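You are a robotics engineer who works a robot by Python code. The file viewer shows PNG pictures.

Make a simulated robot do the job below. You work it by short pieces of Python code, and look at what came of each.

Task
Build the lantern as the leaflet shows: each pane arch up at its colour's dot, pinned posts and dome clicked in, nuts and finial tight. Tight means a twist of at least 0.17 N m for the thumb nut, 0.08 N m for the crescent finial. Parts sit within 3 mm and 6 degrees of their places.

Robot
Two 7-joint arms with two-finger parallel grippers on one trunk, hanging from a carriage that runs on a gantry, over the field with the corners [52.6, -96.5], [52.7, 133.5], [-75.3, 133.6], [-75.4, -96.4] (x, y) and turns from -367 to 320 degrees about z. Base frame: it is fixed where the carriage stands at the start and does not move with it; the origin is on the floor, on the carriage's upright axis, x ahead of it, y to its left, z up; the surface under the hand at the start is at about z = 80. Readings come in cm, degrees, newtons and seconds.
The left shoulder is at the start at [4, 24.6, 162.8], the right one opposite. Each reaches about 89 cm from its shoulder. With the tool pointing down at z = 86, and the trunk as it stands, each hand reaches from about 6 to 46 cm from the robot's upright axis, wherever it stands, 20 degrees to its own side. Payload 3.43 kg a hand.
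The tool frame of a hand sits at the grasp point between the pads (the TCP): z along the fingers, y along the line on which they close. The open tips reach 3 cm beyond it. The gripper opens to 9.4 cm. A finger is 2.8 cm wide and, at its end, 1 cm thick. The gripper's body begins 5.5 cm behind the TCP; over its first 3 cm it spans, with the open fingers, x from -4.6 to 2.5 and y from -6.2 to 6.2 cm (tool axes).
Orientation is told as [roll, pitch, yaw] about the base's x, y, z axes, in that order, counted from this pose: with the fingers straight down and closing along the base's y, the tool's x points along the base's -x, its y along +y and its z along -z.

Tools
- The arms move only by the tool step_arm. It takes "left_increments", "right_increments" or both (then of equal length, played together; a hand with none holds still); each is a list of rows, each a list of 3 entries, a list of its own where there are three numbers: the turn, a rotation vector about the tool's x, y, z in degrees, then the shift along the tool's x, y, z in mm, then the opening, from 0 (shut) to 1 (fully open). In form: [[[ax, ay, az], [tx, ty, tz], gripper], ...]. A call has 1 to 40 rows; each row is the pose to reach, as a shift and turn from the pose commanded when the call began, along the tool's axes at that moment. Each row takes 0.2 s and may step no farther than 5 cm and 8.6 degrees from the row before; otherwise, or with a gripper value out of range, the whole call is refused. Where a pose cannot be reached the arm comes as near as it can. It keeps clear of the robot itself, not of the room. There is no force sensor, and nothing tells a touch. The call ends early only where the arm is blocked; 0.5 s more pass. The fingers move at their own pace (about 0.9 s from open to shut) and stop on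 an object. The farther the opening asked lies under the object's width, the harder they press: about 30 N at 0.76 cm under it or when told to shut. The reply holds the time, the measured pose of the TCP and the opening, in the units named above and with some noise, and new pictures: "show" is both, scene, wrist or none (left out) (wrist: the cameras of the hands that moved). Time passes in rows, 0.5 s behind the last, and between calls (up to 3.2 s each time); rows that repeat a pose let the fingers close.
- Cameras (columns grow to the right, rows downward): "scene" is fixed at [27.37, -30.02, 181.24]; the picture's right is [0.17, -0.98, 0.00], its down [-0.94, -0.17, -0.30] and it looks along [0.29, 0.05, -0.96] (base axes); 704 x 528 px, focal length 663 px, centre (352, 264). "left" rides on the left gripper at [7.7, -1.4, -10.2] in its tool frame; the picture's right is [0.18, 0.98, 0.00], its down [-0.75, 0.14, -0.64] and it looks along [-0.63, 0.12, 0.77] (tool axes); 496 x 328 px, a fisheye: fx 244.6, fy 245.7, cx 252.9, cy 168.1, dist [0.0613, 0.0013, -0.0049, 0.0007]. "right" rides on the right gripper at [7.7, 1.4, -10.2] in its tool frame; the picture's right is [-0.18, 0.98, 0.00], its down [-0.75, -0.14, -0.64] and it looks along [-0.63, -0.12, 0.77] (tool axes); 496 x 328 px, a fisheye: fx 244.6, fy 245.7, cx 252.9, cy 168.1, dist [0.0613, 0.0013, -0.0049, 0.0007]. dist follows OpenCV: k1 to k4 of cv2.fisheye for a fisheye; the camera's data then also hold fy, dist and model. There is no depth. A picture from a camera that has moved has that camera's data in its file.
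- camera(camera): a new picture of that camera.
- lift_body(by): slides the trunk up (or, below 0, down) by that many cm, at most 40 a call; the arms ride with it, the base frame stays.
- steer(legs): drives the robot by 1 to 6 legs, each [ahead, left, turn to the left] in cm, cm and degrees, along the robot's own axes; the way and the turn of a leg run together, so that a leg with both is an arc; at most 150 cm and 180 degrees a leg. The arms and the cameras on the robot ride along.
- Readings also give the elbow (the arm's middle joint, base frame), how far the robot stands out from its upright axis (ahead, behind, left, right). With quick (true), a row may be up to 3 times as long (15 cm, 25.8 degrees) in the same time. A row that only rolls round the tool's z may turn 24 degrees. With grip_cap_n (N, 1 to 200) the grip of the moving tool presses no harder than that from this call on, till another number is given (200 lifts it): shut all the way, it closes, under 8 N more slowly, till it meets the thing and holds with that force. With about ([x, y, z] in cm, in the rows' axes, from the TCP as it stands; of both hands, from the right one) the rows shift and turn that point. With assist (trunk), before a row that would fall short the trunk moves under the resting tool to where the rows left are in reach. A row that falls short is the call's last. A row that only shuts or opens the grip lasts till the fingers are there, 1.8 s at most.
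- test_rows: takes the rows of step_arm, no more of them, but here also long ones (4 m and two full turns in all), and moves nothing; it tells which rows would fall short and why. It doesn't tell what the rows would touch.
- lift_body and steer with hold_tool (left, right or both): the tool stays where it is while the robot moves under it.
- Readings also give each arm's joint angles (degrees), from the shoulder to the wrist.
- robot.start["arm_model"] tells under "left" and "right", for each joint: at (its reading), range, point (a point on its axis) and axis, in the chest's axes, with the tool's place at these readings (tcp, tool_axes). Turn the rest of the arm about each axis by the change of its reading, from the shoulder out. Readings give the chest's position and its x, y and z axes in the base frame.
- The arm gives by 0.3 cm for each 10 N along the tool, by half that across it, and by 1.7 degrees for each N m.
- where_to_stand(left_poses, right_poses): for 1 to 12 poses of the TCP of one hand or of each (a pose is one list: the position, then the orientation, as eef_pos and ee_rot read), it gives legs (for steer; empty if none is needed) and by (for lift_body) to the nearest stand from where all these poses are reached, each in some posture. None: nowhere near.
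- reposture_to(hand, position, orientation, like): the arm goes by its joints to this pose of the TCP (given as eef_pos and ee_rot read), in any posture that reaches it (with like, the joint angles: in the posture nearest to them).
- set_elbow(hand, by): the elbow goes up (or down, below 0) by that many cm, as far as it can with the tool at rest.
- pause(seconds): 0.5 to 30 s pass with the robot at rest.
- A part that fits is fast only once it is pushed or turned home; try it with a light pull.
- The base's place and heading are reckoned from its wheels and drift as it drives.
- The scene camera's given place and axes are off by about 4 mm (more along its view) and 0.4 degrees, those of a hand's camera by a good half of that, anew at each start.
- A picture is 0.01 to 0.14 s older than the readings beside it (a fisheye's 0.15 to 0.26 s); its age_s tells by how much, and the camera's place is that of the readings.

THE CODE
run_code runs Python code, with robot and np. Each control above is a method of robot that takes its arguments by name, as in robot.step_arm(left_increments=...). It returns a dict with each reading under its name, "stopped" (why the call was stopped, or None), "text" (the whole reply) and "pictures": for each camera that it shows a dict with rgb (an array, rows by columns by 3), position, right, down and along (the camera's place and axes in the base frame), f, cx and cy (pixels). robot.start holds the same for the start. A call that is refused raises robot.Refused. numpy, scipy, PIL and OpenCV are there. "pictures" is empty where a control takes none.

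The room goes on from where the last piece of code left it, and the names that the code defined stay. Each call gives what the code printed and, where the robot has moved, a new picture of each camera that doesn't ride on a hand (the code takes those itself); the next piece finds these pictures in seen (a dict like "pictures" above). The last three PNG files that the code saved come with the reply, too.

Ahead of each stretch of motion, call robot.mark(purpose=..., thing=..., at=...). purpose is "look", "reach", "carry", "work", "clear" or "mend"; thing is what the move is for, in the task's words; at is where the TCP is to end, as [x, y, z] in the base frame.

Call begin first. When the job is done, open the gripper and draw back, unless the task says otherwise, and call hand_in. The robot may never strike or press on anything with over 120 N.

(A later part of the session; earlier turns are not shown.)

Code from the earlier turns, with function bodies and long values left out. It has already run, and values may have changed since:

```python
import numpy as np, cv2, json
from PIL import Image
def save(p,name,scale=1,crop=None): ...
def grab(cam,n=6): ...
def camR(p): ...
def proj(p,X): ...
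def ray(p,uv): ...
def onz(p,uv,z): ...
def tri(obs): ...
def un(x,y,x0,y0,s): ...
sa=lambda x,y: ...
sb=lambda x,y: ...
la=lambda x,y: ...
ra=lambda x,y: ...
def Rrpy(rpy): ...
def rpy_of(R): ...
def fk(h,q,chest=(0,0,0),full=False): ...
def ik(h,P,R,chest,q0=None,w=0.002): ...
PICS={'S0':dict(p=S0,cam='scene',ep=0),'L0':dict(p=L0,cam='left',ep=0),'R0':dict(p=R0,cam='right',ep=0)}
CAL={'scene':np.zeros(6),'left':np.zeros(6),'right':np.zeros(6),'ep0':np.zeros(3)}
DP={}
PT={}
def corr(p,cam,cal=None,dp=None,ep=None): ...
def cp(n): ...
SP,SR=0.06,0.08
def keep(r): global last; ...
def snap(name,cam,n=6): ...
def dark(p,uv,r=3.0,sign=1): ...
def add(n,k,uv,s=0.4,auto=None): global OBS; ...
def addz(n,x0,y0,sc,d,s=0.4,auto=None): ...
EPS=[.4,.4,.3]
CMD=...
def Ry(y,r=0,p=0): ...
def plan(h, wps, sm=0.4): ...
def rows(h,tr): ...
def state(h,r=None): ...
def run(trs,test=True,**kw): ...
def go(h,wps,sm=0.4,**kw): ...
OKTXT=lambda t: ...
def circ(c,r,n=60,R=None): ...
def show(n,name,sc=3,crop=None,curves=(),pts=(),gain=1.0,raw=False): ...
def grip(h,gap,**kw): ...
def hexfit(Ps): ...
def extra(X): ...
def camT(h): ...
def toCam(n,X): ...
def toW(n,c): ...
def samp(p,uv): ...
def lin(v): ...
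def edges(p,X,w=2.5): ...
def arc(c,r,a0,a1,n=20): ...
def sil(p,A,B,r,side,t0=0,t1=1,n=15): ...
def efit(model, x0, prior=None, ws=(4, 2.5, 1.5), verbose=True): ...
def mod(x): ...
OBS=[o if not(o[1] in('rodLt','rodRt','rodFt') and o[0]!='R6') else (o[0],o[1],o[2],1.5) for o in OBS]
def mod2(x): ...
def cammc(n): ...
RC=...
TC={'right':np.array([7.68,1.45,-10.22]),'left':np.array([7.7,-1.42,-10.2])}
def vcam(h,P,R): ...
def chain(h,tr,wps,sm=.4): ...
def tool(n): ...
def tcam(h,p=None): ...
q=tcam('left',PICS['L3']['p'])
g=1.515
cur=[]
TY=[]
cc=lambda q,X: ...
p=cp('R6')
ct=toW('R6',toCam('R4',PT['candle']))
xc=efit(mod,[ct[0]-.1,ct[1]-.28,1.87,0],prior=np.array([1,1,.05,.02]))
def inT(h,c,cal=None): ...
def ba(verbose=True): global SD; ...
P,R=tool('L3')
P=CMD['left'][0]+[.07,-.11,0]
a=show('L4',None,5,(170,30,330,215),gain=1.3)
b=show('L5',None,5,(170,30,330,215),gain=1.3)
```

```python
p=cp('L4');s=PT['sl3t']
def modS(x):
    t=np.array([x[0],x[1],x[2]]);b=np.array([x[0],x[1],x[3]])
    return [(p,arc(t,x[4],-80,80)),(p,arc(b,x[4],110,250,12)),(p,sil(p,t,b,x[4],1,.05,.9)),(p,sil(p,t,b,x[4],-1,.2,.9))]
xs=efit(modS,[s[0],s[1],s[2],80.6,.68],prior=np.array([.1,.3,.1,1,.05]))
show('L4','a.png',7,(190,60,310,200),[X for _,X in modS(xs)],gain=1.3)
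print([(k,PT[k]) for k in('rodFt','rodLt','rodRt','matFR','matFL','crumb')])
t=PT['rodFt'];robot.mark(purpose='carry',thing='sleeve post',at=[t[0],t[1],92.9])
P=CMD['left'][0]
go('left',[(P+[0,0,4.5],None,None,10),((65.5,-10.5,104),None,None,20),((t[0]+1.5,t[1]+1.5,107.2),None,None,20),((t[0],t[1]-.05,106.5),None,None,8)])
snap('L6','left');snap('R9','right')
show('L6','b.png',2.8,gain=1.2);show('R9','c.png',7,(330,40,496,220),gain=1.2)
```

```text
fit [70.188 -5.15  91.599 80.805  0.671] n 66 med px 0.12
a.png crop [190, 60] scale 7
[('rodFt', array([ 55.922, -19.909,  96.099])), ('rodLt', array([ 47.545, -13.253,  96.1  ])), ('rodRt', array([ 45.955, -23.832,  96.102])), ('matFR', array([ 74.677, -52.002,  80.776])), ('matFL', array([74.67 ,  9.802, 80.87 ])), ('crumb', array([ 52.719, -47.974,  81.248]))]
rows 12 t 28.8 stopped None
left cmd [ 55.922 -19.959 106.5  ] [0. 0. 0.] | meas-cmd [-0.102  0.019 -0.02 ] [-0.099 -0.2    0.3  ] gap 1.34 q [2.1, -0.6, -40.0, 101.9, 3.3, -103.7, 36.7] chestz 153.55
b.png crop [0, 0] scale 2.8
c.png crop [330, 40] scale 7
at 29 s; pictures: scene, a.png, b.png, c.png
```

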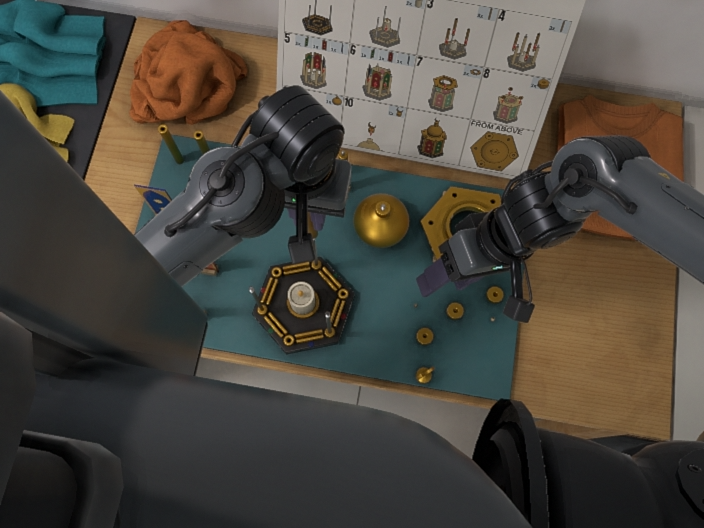

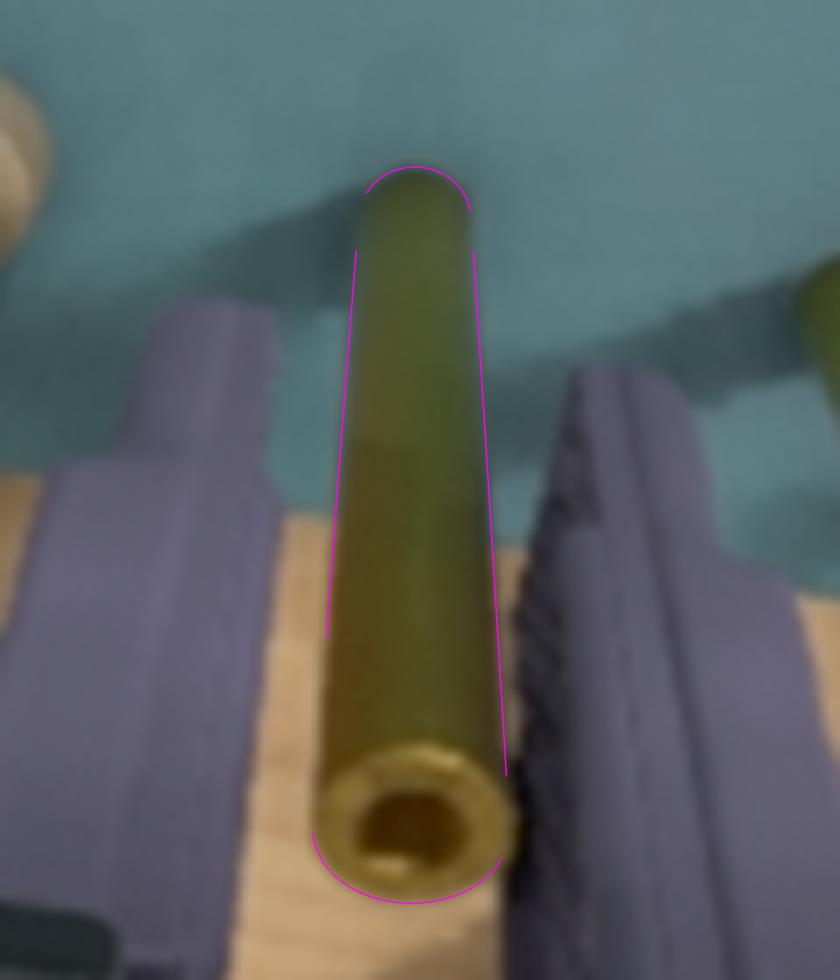

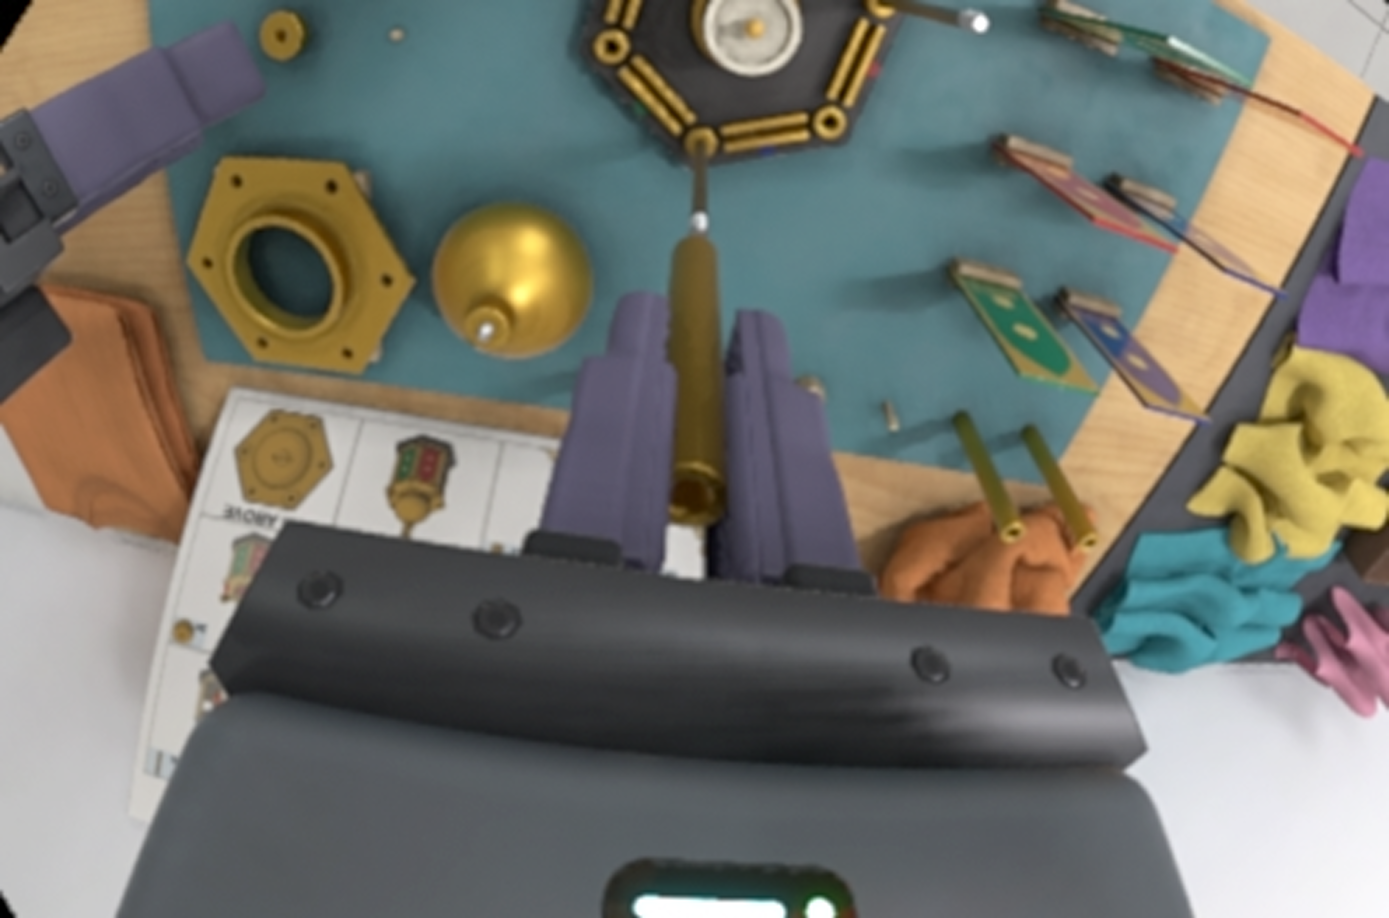

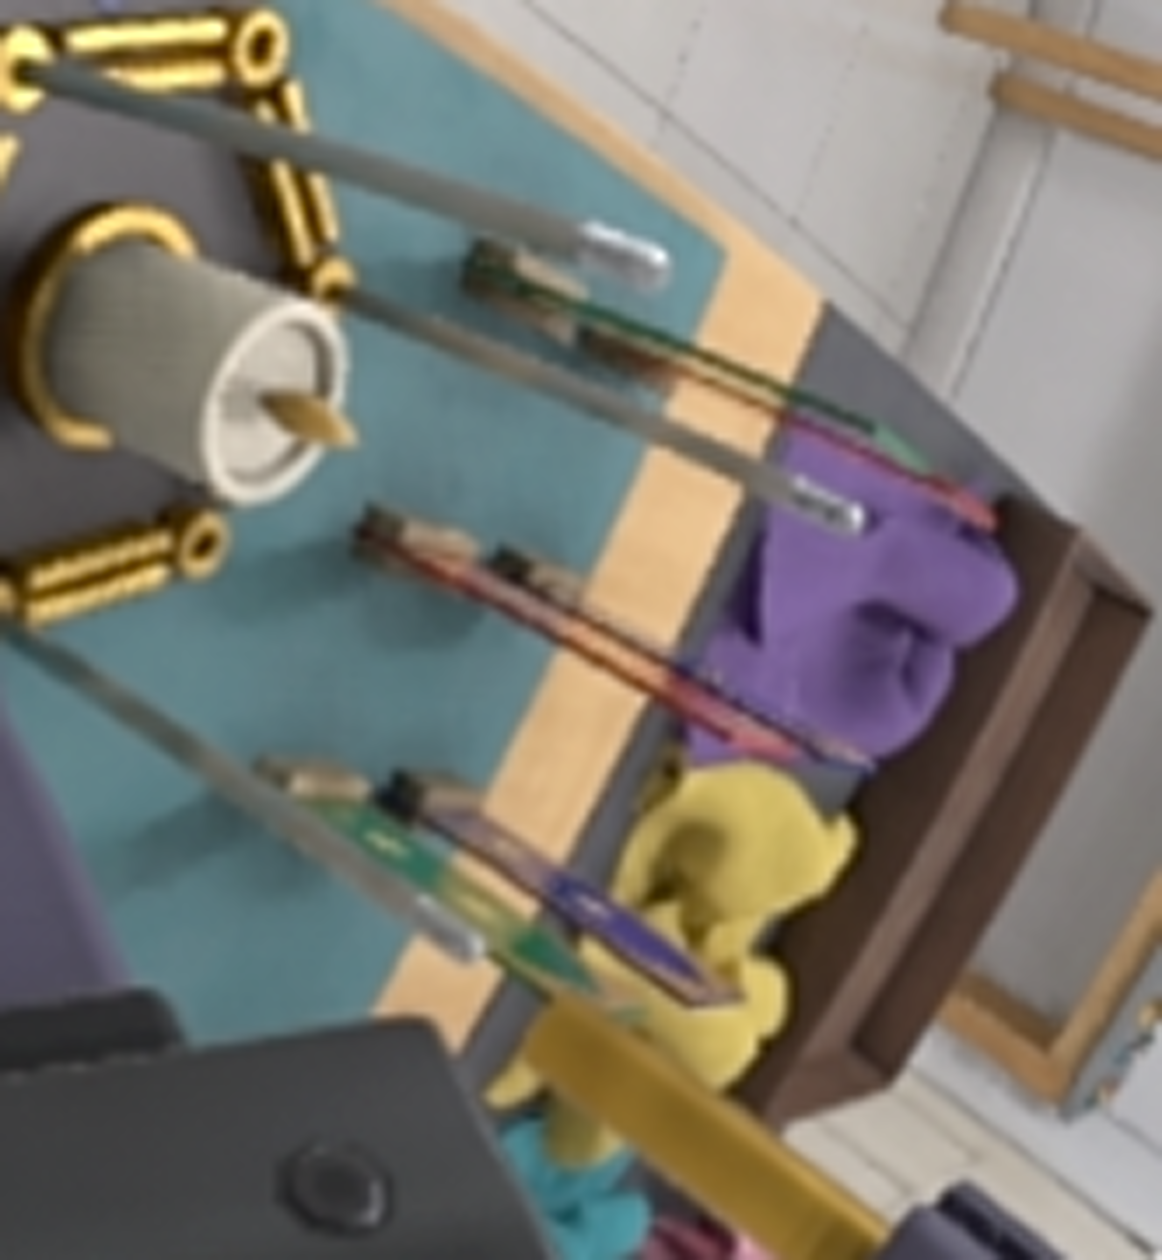

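```python
addz('L6',0,0,2.8,dict(h1=(388,280),h2=(332,187),h3=(237,181),h4=(207,262),h5=(262,343),h6=(347,353),nutB=(281,36),sl2t=(1011,532),sl1t=(1088,542),sockFR=(611,46),sockFL=(829,123)),0.35,2.5)
addz('L6',0,0,2.8,dict(rodFb=(702,143),rodFt=(699,224),rodLt=(983,23),crumb2=(397,35),dometip=(484,334),b3a=(1210,421),b3b=(1146,405),g3a=(1097,392),g3b=(1019,378),r2a=(1176,251),b2a=(1287,297),r1a=(1362,155),matFR=(207,360),lfR=(233,389),matNL=(1270,38)),0.8)
ba()
def side(n):
    q=cp('R8');q['rgb']=PICS[n]['p']['rgb'];return q
pl=cp('L6');pr=side('R9')
def modRod(x,t0=.45):
    t=np.array([x[0],x[1],PT['rodFt'][2]]);b=t-[0,0,12]
    return [(p,sil(p,b,t,x[2],s,t0,.88)) for p in(pl,pr) for s in(1,-1)]
xr=efit(modRod,[*PT['rodFt'][:2],.29],ws=(2,1.2),prior=np.array([1,1,.1]))
b0=toW('L6',toCam('L4',[xs[0],xs[1],xs[3]]));t0=toW('L6',toCam('L4',[xs[0],xs[1],xs[2]]));print(b0,t0,PT['rodFt'])
def modSl(x):
    b=np.array([x[0],x[1],x[2]]);t=np.array([x[3],x[4],x[2]+10.85]);r=x[5]
    return [(pl,arc(b,r,120,240,10)),(pl,sil(pl,b,t,r,1,.05,.4)),(pl,sil(pl,b,t,r,-1,.05,.4)),(pl,arc(t,r,-50,50,10)),(pr,sil(pr,b,t,r,1,.05,.5)),(pr,sil(pr,b,t,r,-1,.05,.3)),(pr,arc(b,r,200,300,8))]
xl=efit(modSl,[*b0,*t0[:2],.67],prior=np.array([1,1,.3,.1,.1,.05]))
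M=modSl(xl)+modRod(xr)
a=show(pl,None,7,(210,30,290,195),[X for p,X in M if p is pl]);b=show(pr,None,7,(340,100,470,265),[X for p,X in M if p is pr],pts=[PT['rodFt']]);Image.fromarray(np.hstack([a,b])).save('a.png')
print('shift',xr[:2]-xl[:2])
```

```text
scene [-0.054  0.152  0.252 -0.196  0.386 -0.082] sd [0.225 0.245 0.155 0.138 0.125 0.097]
left [ 0.161  0.197 -0.195 -0.109  0.399  0.277] sd [0.04  0.152 0.111 0.101 0.088 0.077]
right [ 0.07   0.139 -0.113 -0.091 -0.012  0.048] sd [0.041 0.153 0.1   0.078 0.083 0.071]
R8 rms 0.41 [ 0.097 -0.028  0.051  0.014 -0.053 -0.011] []
L3 rms 0.38 [-0.053  0.028  0.048  0.011  0.    -0.003] []
L6 rms 0.61 [ 0.053  0.056  0.057 -0.021 -0.082  0.061] [('rodFt', [0.3, 3.7])]
fit [ 56.031 -19.948   0.281] n 57 med px 0.14
[ 56.    -19.97   97.501] [ 55.949 -19.919 108.295] [ 55.898 -19.922  96.083]
fit [ 56.202 -20.051  97.29   56.111 -19.977   0.686] n 77 med px 0.21
shift [-0.171  0.102]
at 29 s; pictures: a.png
```

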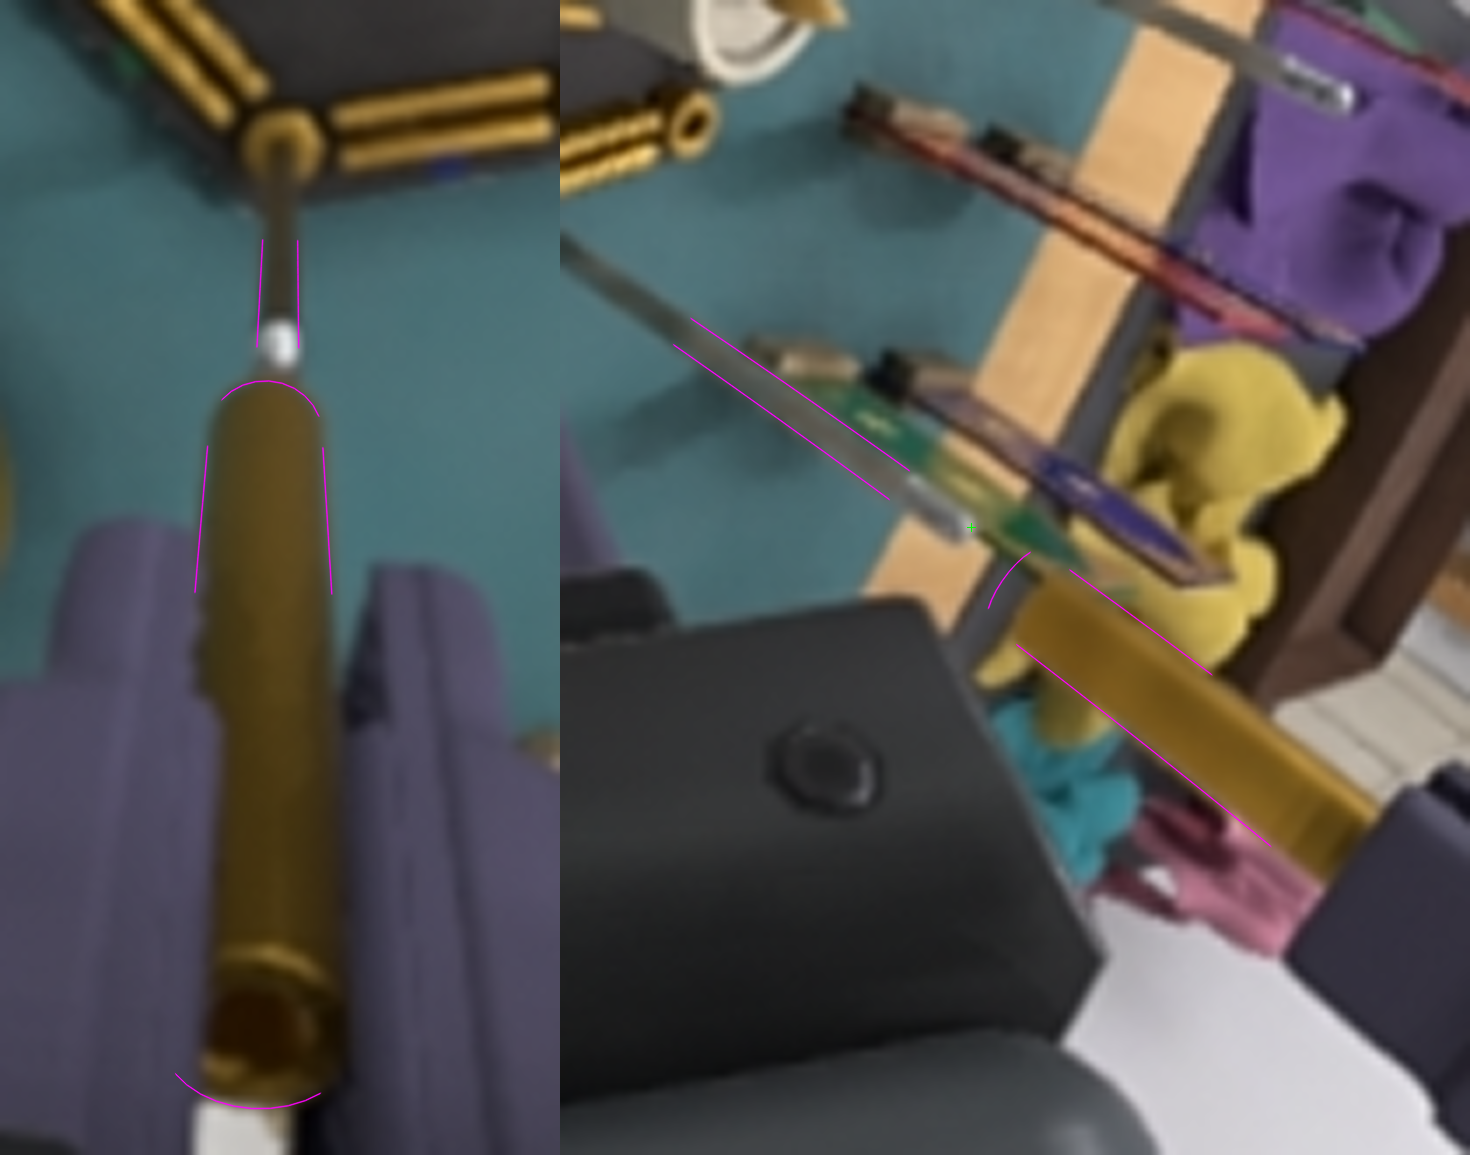

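```python
OBS=[o for o in OBS if not(o[0]=='L6' and o[1]=='rodFt')]
P=CMD['left'][0]+[-.15,.10,0]
go('left',[((P[0],P[1],105.4),None,None,4)])
snap('L7','left');snap('R10','right')
def two(nl,nr,X,cur=lambda p:[],w=40,sc=9,name='a.png',gain=1.2):
    ims=[]
    for p in(nl,nr):
        u=proj(p,X)[0];x0=int(np.clip(u[0]-w,0,p['rgb'].shape[1]-2*w));y0=int(np.clip(u[1]-w,0,p['rgb'].shape[0]-2*w));ims.append(show(p,None,sc,(x0,y0,x0+2*w,y0+2*w),cur(p),gain=gain))
    im=np.hstack(ims)
    if name: Image.fromarray(im).save(name)
    return im
def measure_sleeve(nl,nr,k,bz,bxy=None):
    pl=cp(nl);pr=side(nr);T=PT[k];out={}
    for nm_,p in(('L',pl),('R',pr)):
        v=(T-p['position'])[:2];v/=np.linalg.norm(v);w=np.array([-v[1],v[0],0])
        mr=lambda x:[(p,sil(p,T+w*x[0]-[0,0,12],T+w*x[0],x[1],s,.4,.88)) for s in(1,-1)]
        xr=efit(mr,[0,.28],ws=(2.5,1.2),prior=np.array([1,.03]),verbose=False)
        B=np.array([T[0],T[1],bz])
        ms=lambda x:[(p,sil(p,B+w*x[0],B+w*x[0]+[0,0,10],x[1],s,.04,.35)) for s in(1,-1)]
        xq=efit(ms,[xr[0],.68],ws=(3,2,1.2),prior=np.array([1,.03]),verbose=False)
        out[nm_]=(w[:2],xq[0]-xr[0],[X for _,X in mr(xr)+ms(xq)]+[circ(B+w*xq[0],.68),circ(T+w*xr[0],.2)]);print(nm_,w[:2],'rod',xr,'sleeve',xq)
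    d=np.linalg.solve(np.array([out['L'][0],out['R'][0]]),[out['L'][1],out['R'][1]]);print('sleeve-rod',d)
    two(pl,pr,T,lambda p:out['L' if p is pl else 'R'][2]);return d
d=measure_sleeve('L7','R10','rodFt',96.6)
```

```text
rows 4 t 30.1 stopped None
left cmd [ 55.772 -19.859 105.4  ] [0. 0. 0.] | meas-cmd [-0.072 -0.081  0.09 ] [-0.1 -0.2  0.2] gap 1.34 q [1.6, -0.4, -39.8, 100.8, 3.3, -102.1, 36.5] chestz 153.55
L [-0.166  0.986] rod [-0.129  0.259] sleeve [-0.15   0.675]
R [-0.958  0.288] rod [-0.138  0.292] sleeve [0.02  0.736]
sleeve-rod [-0.181 -0.052]
at 30 s; pictures: scene, a.png
```

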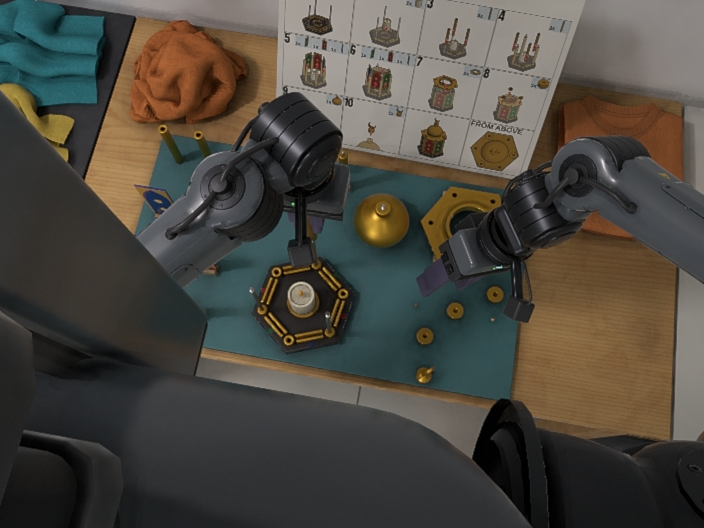

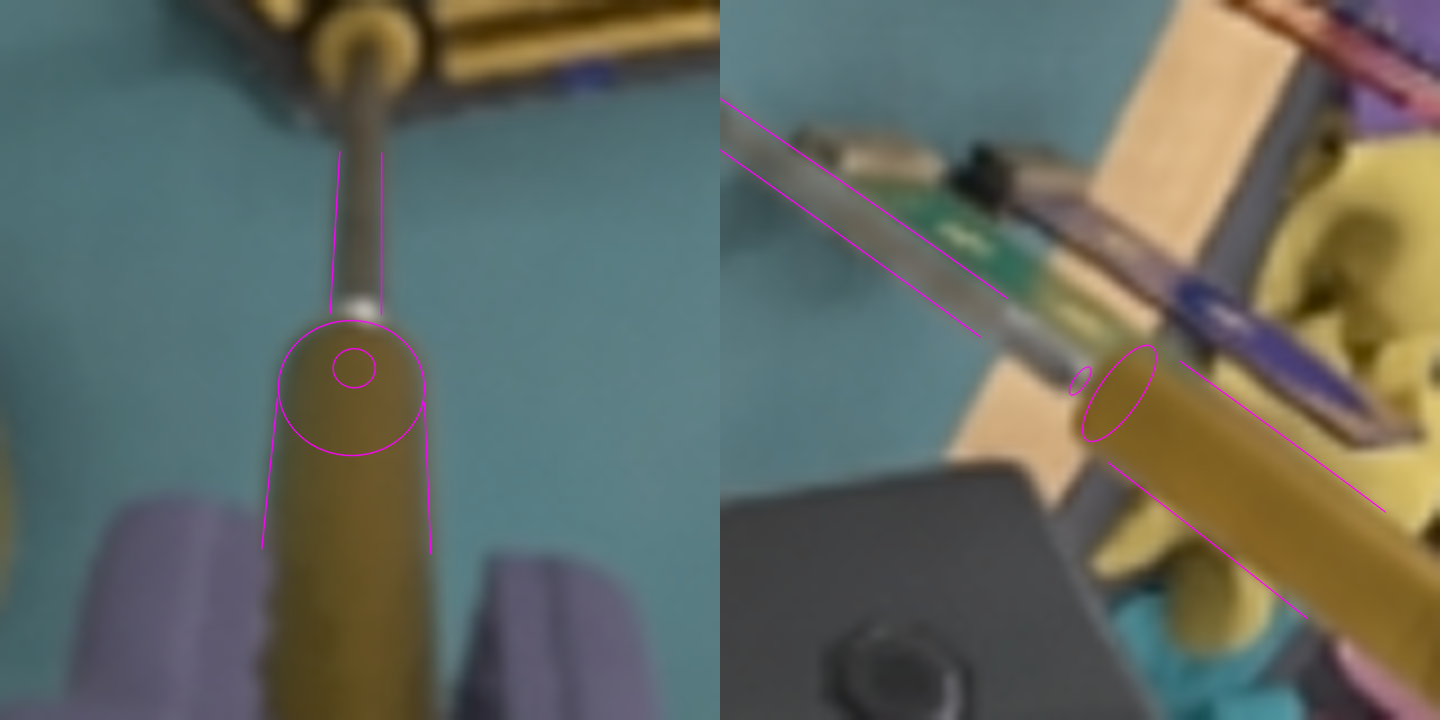

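```python
def rect(p,T,w,z0,z1,W=1.5,res=.02):
    # resample the picture on the upright plane through T that faces the camera
    v=(T-p['position'])[:2];v/=np.linalg.norm(v);w=np.array([-v[1],v[0],0]) if w is None else w
    a=np.arange(W,-W-1e-6,-res);z=np.arange(z1,z0,-res)
    X=np.array([T[0],T[1],0])+a[None,:,None]*w+z[:,None,None]*np.array([0,0,1.])
    uv=proj(p,X.reshape(-1,3)).reshape(len(z),len(a),2);return samp(p,uv),a,z,w
def rshow(im,a,z,sc=2,marks=(),gain=1.2):
    im=(255*(np.clip(im,0,255)/255)**(1/gain)).astype(np.uint8);im=cv2.resize(im,None,fx=sc,fy=sc,interpolation=cv2.INTER_LINEAR);res=abs(a[1]-a[0])
    for m in marks:
        x=int(round((a[0]-m)/res*sc+sc/2-.5));im[::6,x]=(255,0,255);im[1::6,x]=(255,0,255)
    for zz in np.arange(np.ceil(z[-1]),z[0]):
        y=int((z[0]-zz)/res*sc);cv2.line(im,(0,y),(12,y),(255,255,0),1);cv2.putText(im,'%d'%zz,(14,y+4),0,.4,(255,255,0),1)
    return im
T=PT['rodFt'];ims=[]
bg,a,z,w=rect(side('R8'),T,None,92,101)
for n in('R9','R10'):
    im,a,z,w=rect(side(n),T,None,92,101);ims.append(rshow(im,a,z,2,[-.138+.68,-.138-.68,-.138]))
    ims.append(rshow(np.abs(im-bg)*3,a,z,2,[-.138+.68,-.138-.68,-.138]))
Image.fromarray(np.hstack(ims)).save('a.png')
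```

```text
at 30 s; pictures: a.png
```

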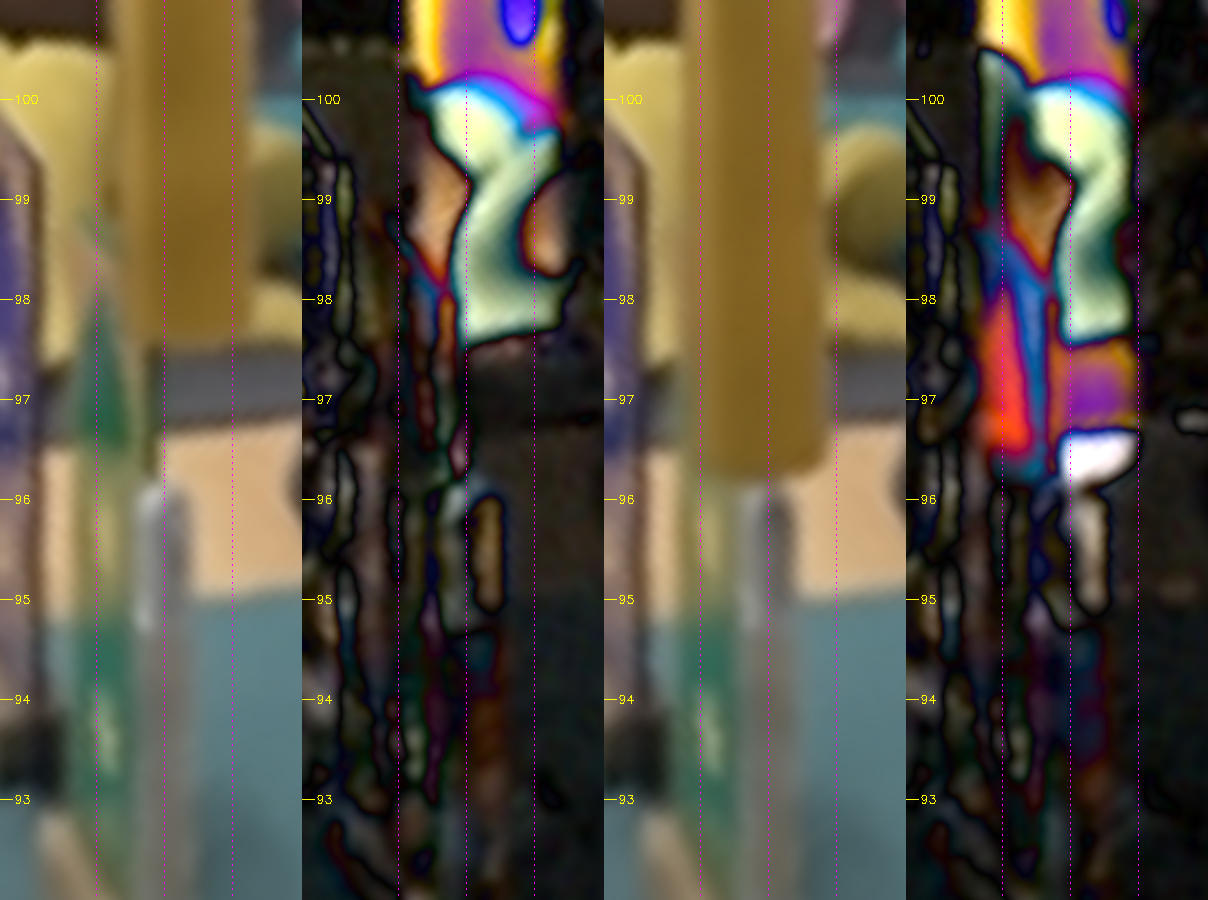

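```python
r=robot.camera(camera='left');print(r['pictures']['left']['age_s'],r['pictures']['left']['position'],PICS['L7']['p']['position'],PICS['L7']['p']['age_s'])
snap('L7b','left');snap('R10b','right')
ims=[]
for n in('R10','R10b'):
    im,a,z,w=rect(side(n),T,None,92,101);ims.append(rshow(im,a,z,2,[-.138+.68,-.138-.68,-.138]))
for n in('L7','L7b'):
    im,a,z,w=rect(cp(n),T,None,92,101);ims.append(rshow(im,a,z,2,[-.138+.68,-.138-.68,-.138]))
Image.fromarray(np.hstack(ims)).save('a.png')
print(np.abs(PICS['L7']['p']['rgb'].astype(int)-PICS['L7b']['p']['rgb']).mean())
```

```text
0.159 [ 48.02 -21.41 115.69] [ 48.02 -21.41 115.69] 0.159
2.7385240460267504
at 30 s; pictures: a.png
```

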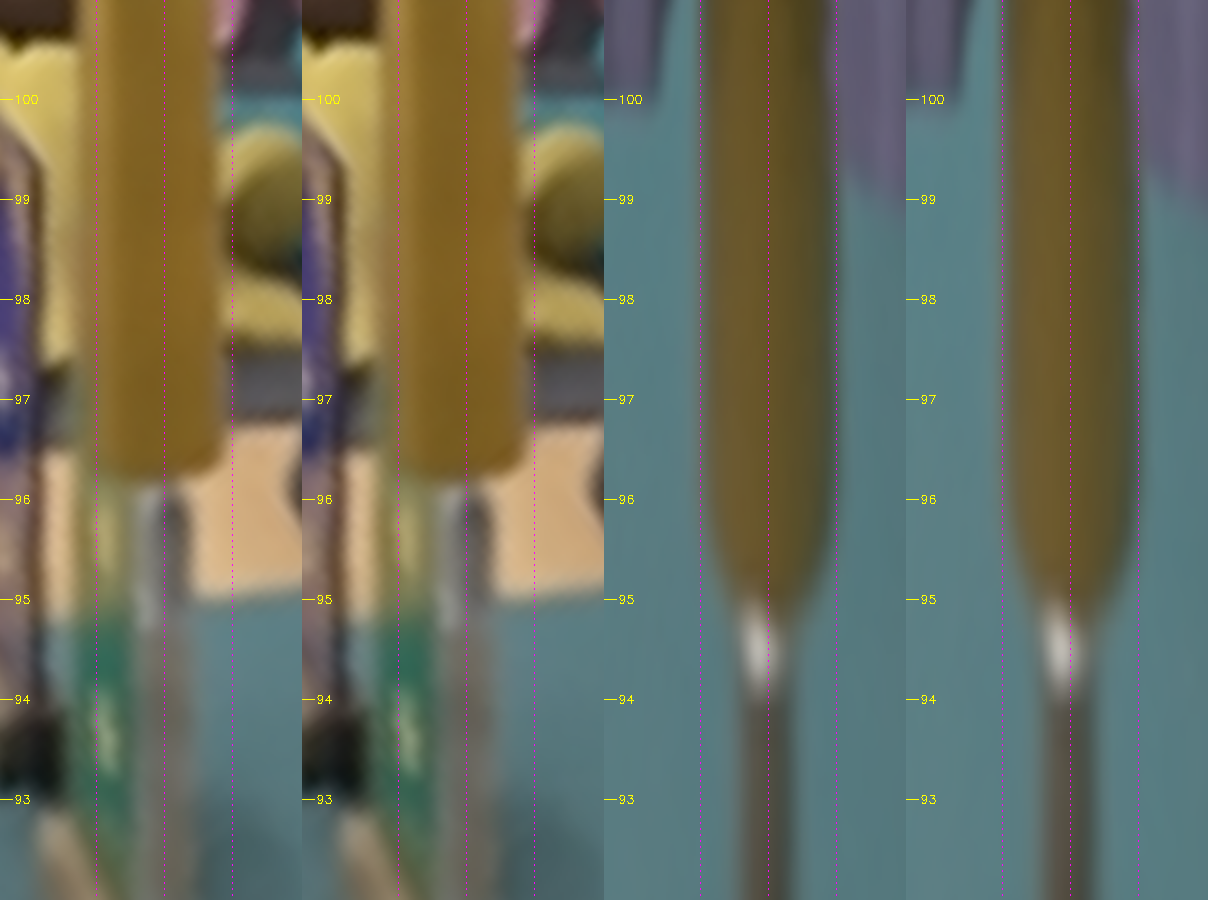

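```python
def go(h,wps,sm=0.4,hold=1,**kw):
    tr=plan(h,wps,sm);return run({h:tr+[tr[-1]]*hold},**kw)
P=CMD['left'][0]+[.11,.04,0]
go('left',[((P[0],P[1],105.3),None,None,1),((P[0],P[1],104.4),None,None,2.5)])
snap('L8','left');snap('R11','right')
def views(nl,nr,T,z0,z1,marks=(),W=1.5,name='a.png',sc=2):
    ims=[]
    for p in([cp(nl)] if nl else [])+([side(nr)] if nr else []):
        im,a,z,w=rect(p,T,None,z0,z1,W);ims.append(rshow(im,a,z,sc,marks));print('w',w[:2])
    Image.fromarray(np.hstack(ims)).save(name)
views('L8','R11',T,92,101,[-.138+.68,-.138-.68,-.138]);print(PT['rodFb'])
```

```text
rows 6 t 31.4 stopped None
left cmd [ 55.882 -19.819 104.4  ] [0. 0. 0.] | meas-cmd [-0.042 -0.011 -0.02 ] [-0.3   -0.001  0.2  ] gap 1.34 q [1.5, -0.7, -39.3, 99.0, 3.3, -100.6, 36.0] chestz 153.55
w [-0.153  0.988]
w [-0.958  0.288]
[ 55.906 -19.918  83.582]
at 31 s; pictures: scene, a.png
```

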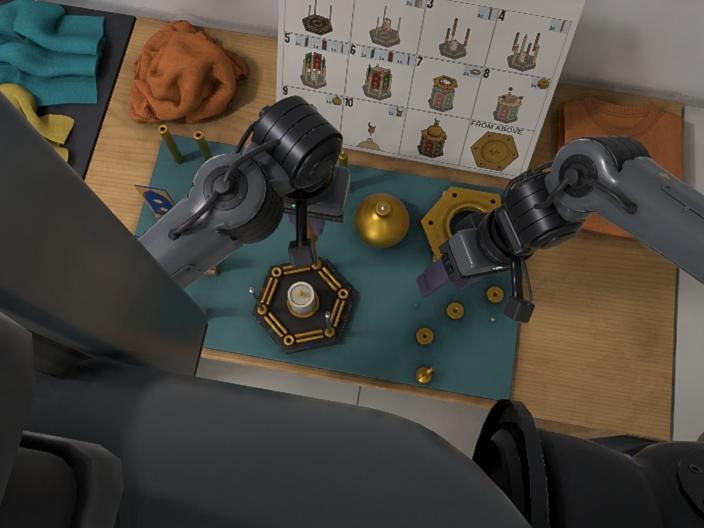

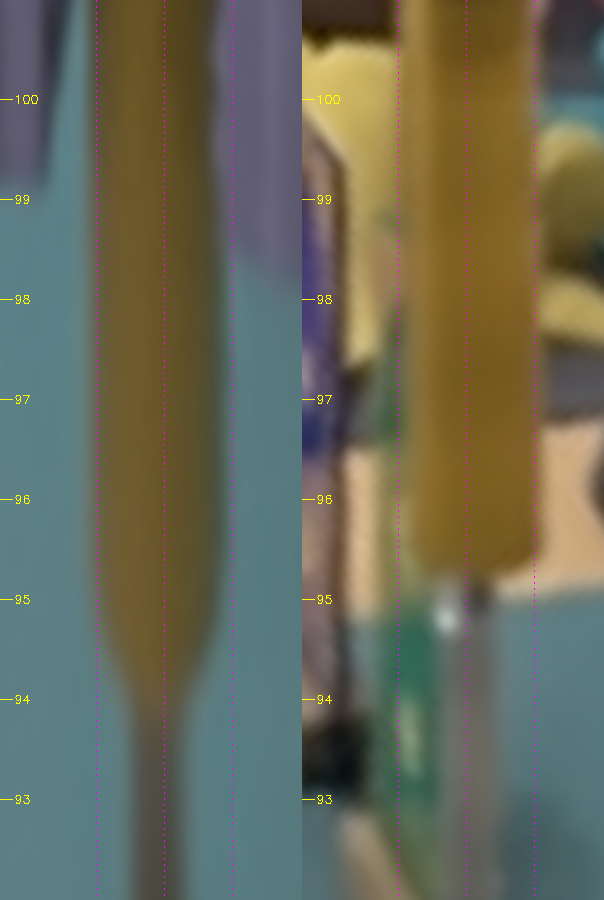

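```python
P=CMD['left'][0]+[-.04,0,0]
go('left',[((P[0],P[1],93.5),None,None,9),((P[0],P[1],92.62),None,None,3)],hold=0)
snap('L9','left');snap('R12','right')
views('L9','R12',T,81.5,98,[-.138],sc=1);show('L9','b.png',5,(150,0,350,215),gain=1.3)
```

```text
rows 10 t 33.9 stopped None
left cmd [ 55.842 -19.819  92.62 ] [0. 0. 0.] | meas-cmd [-0.032 -0.061  0.04 ] [-0.   0.1  0.1] gap 1.34 q [1.9, -2.2, -38.4, 79.0, 3.1, -82.0, 35.3] chestz 153.55
w [-0.163  0.987]
w [-0.958  0.288]
b.png crop [150, 0] scale 5
at 34 s; pictures: scene, a.png, b.png
```

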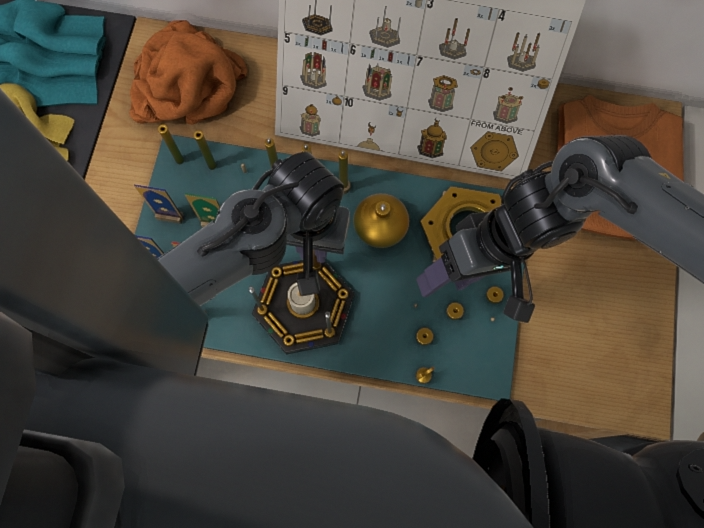

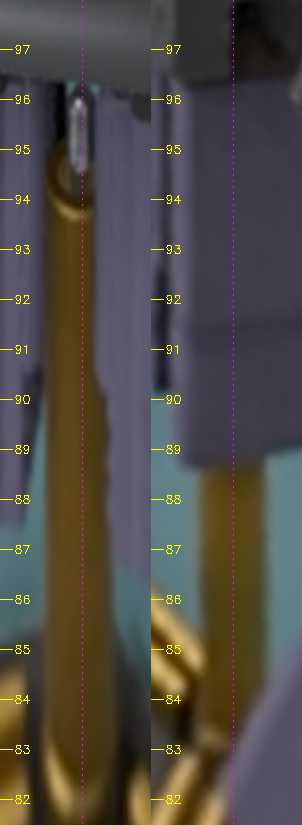

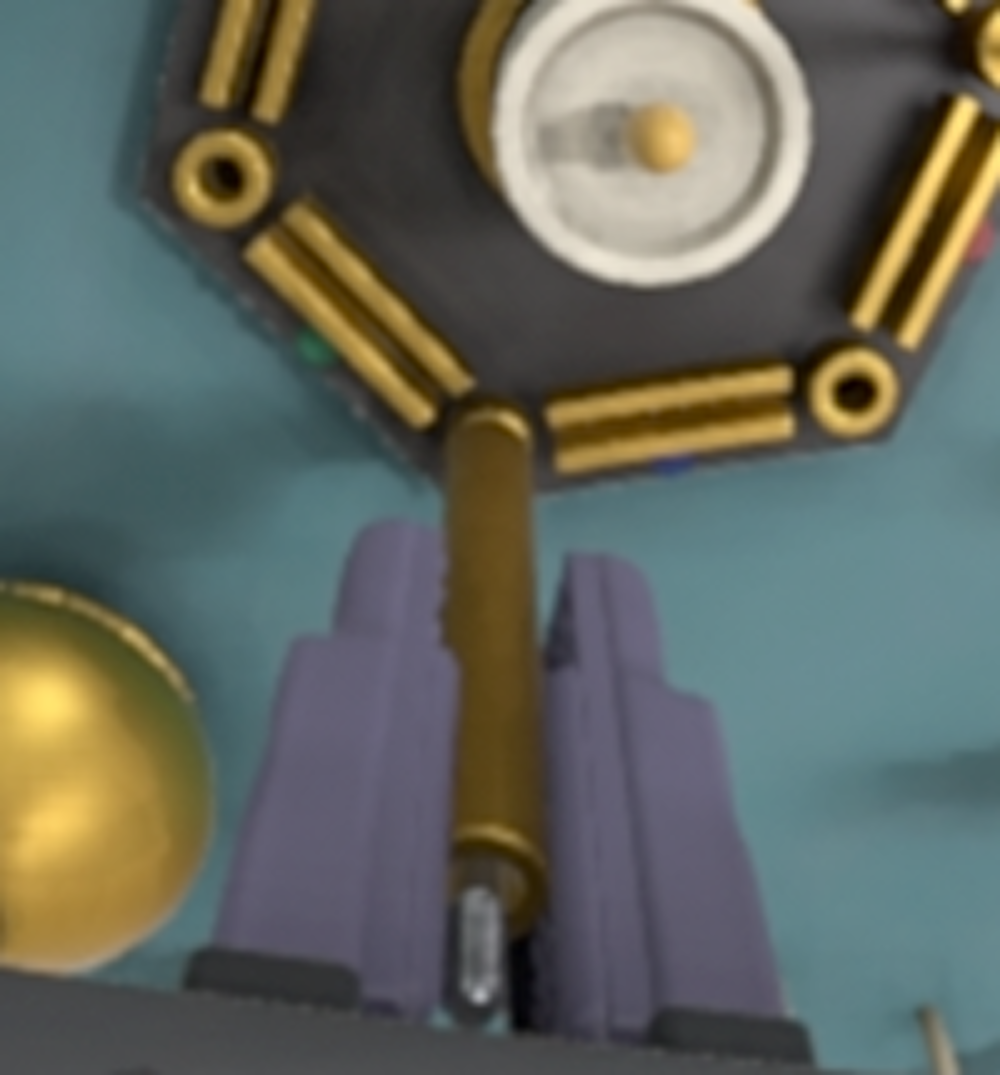

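```python
def release(h,gap,wps,thing,lift=0.0,n=2,**kw):
    P,R,g=CMD[h];robot.mark(purpose='clear',thing=thing,at=[float(v) for v in wps[-1][0]])
    tr=[(P+[0,0,lift*(i+1)/n],R,gap) for i in range(n+1)];tr[-1]=tr[-2];return run({h:chain(h,tr,wps)},**kw)
P=CMD['left'][0].copy()
release('left',2.6,[(P+[0,0,8.2],None,None,16)],'sleeve post')
snap('R13','right')
s=PT['sl2t'];G=np.array([s[0],s[1]-.02,90.0]);robot.mark(purpose='reach',thing='sleeve post',at=G.tolist())
go('left',[((G[0]-3,G[1]-3,101),None,None,22),((G[0],G[1],98.5),None,None,16),(G,None,None,11)])
snap('L10','left')
def fitpost(n,top,bot,r=.68,draw='a.png',toparc=True):
    p=cp(n);P,R=tool(n)
    def m(x):
        t=np.array([x[0],x[1],x[2]]);b=np.array([x[0],x[1],bot])
        return [(p,arc(t,x[3],-80,80)),(p,sil(p,t,b,x[3],1,.05,.85)),(p,sil(p,t,b,x[3],-1,.2,.85))]
    x=efit(m,[*top,r],prior=np.array([.05,.5,.3,.03]));t=x[:3]
    print('top in tool',R.T@(t-P),'tool',P)
    if draw: show(n,draw,6,(180,50,320,210),[X for _,X in m(x)],gain=1.3)
    return R.T@(t-P)
fitpost('L4',PT['sl3t'],80.8,draw=None);fitpost('L10',s,80.8)
views(None,'R13',T,81.5,98,[-.138],sc=1,name='b.png')
```

```text
rows 8 t 36.2 stopped None
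left cmd [ 55.842 -19.819 100.82 ] [0. 0. 0.] | meas-cmd [-0.172  0.109  0.18 ] [-0.   0.1  0.1] gap 2.62 q [1.1, -0.5, -39.4, 94.0, 3.9, -95.3, 35.4] chestz 153.55
rows 14 t 39.2 stopped None
left cmd [70.297  0.427 90.   ] [0. 0. 0.] | meas-cmd [ 0.093  0.143 -0.08 ] [-0.   0.1  0.1] gap 2.62 q [16.0, -0.7, -6.2, 58.1, -4.0, -74.1, 9.8] chestz 153.55
fit [70.293 -5.128 91.535  0.678] n 51 med px 0.12
top in tool [-0.178  0.081 -1.754] tool [70.115 -5.207 89.781]
fit [70.293  0.44  91.516  0.677] n 45 med px 0.18
top in tool [-0.043 -0.1   -1.561] tool [70.245  0.54  89.955]
a.png crop [180, 50] scale 6
w [-0.958  0.288]
at 39 s; pictures: scene, a.png, b.png
```

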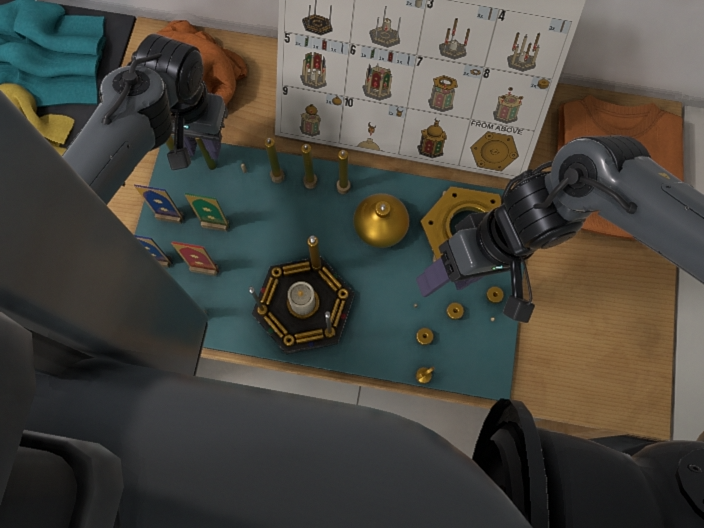

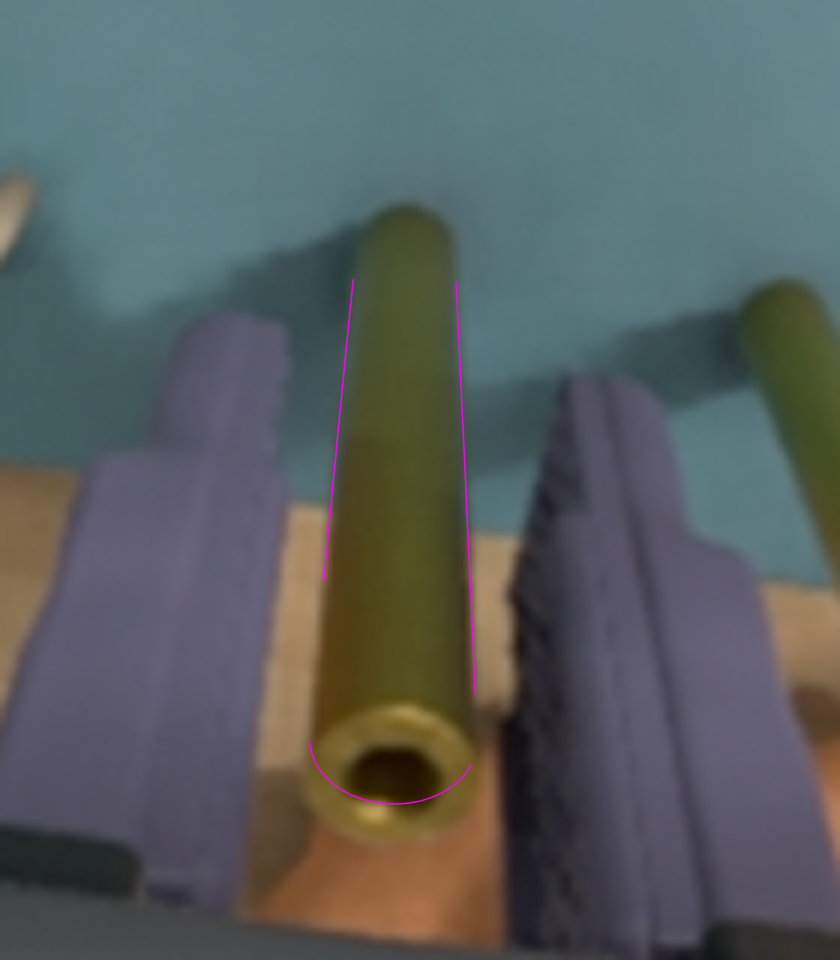

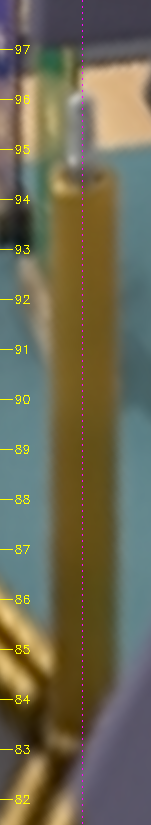

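```python
def close(h,d=(0,0,0),cap=20):
    P,R,g=CMD[h];P=P+np.array(d)
    tr=[(P,R,0.0)] if np.linalg.norm(d)<1e-6 else [(P,R,g),(P,R,0.0)]
    return run({h:tr},test=False,grip_cap_n=cap)
close('left',(0,-.08,0))
assert 1.2<last['left_finger_gap']<1.5
T=PT['rodRt'];G=np.array([T[0]-.06,T[1]+.10,105.65]);robot.mark(purpose='carry',thing='sleeve post',at=[G[0],G[1],92.65])
P=CMD['left'][0]
go('left',[(P+[0,0,4.5],None,None,10),((66,-5,105),None,None,20),(G+[2,1.5,2],None,None,22),(G+[0,0,.8],None,None,10),(G,None,None,4)])
snap('L11','left');snap('R14','right');views('L11','R14',T,91,101,[0,.68,-.68])
```

```text
rows 2 t 40.5 stopped None
left cmd [70.297  0.347 90.   ] [0. 0. 0.] | meas-cmd [-0.007  0.103 -0.03 ] [0.1 0.1 0.1] gap 1.37 q [16.0, -0.7, -6.4, 58.3, -3.9, -74.3, 9.9] chestz 153.55
rows 17 t 44.3 stopped None
left cmd [ 45.879 -23.736 105.65 ] [0. 0. 0.] | meas-cmd [ 0.081 -0.014  0.1  ] [-0.   0.1  0.1] gap 1.36 q [-2.9, 4.2, -53.5, 108.3, 0.8, -103.3, 52.7] chestz 153.48
w [-0.172  0.985]
w [-0.994 -0.108]
at 44 s; pictures: scene, a.png
```

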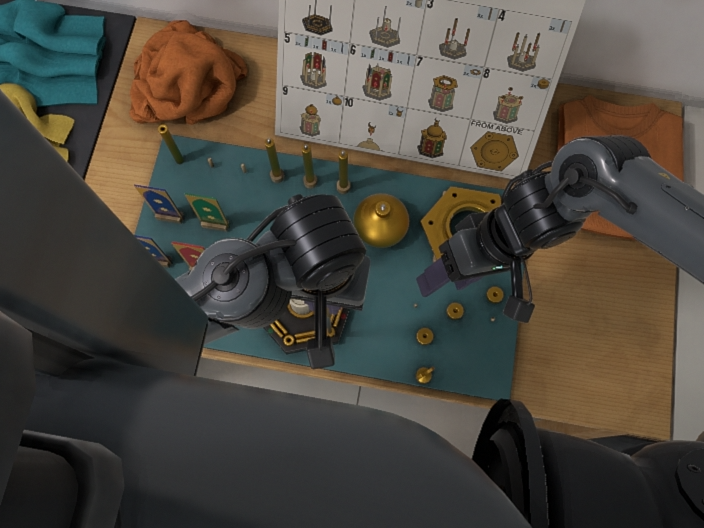

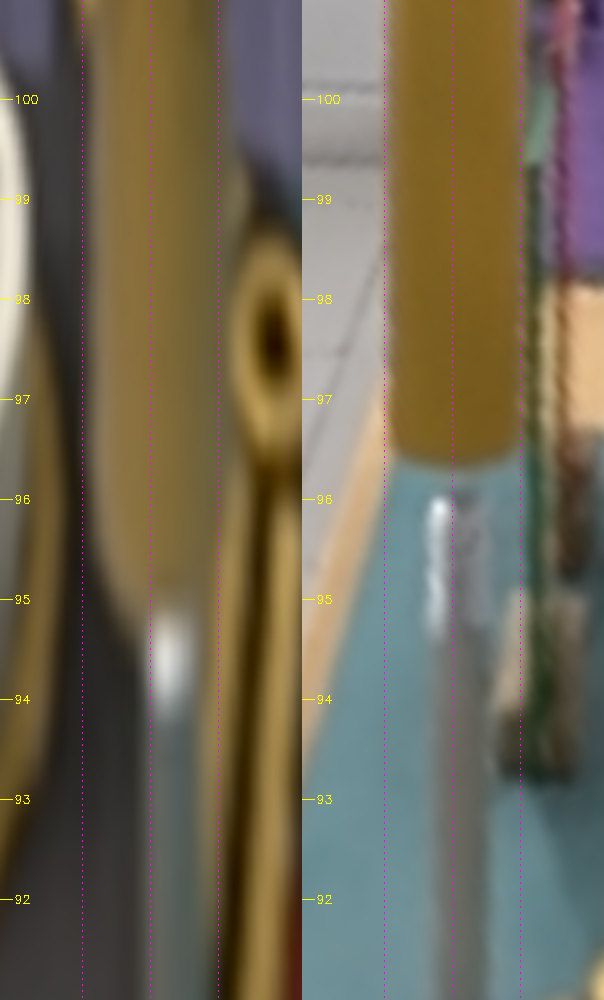

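```python
P=CMD['left'][0]+[.03,-.08,0]
go('left',[((P[0],P[1],105.5),None,None,1),((P[0],P[1],104.5),None,None,2.5),((P[0],P[1],93.5),None,None,9),((P[0],P[1],92.65),None,None,3)],hold=0)
snap('L12','left');snap('R15','right')
views('L12','R15',T,81.5,98,[0],sc=1);show('L12','b.png',4,(150,0,350,215),gain=1.3)
```

```text
rows 13 t 47.1 stopped None
left cmd [ 45.909 -23.816  92.65 ] [0. 0. 0.] | meas-cmd [-0.039  0.046  0.09 ] [-0.   0.1  0.1] gap 1.36 q [-2.8, 3.3, -53.2, 86.8, 1.3, -82.6, 51.9] chestz 153.49
w [-0.172  0.985]
w [-0.994 -0.108]
b.png crop [150, 0] scale 4
at 47 s; pictures: scene, a.png, b.png
```

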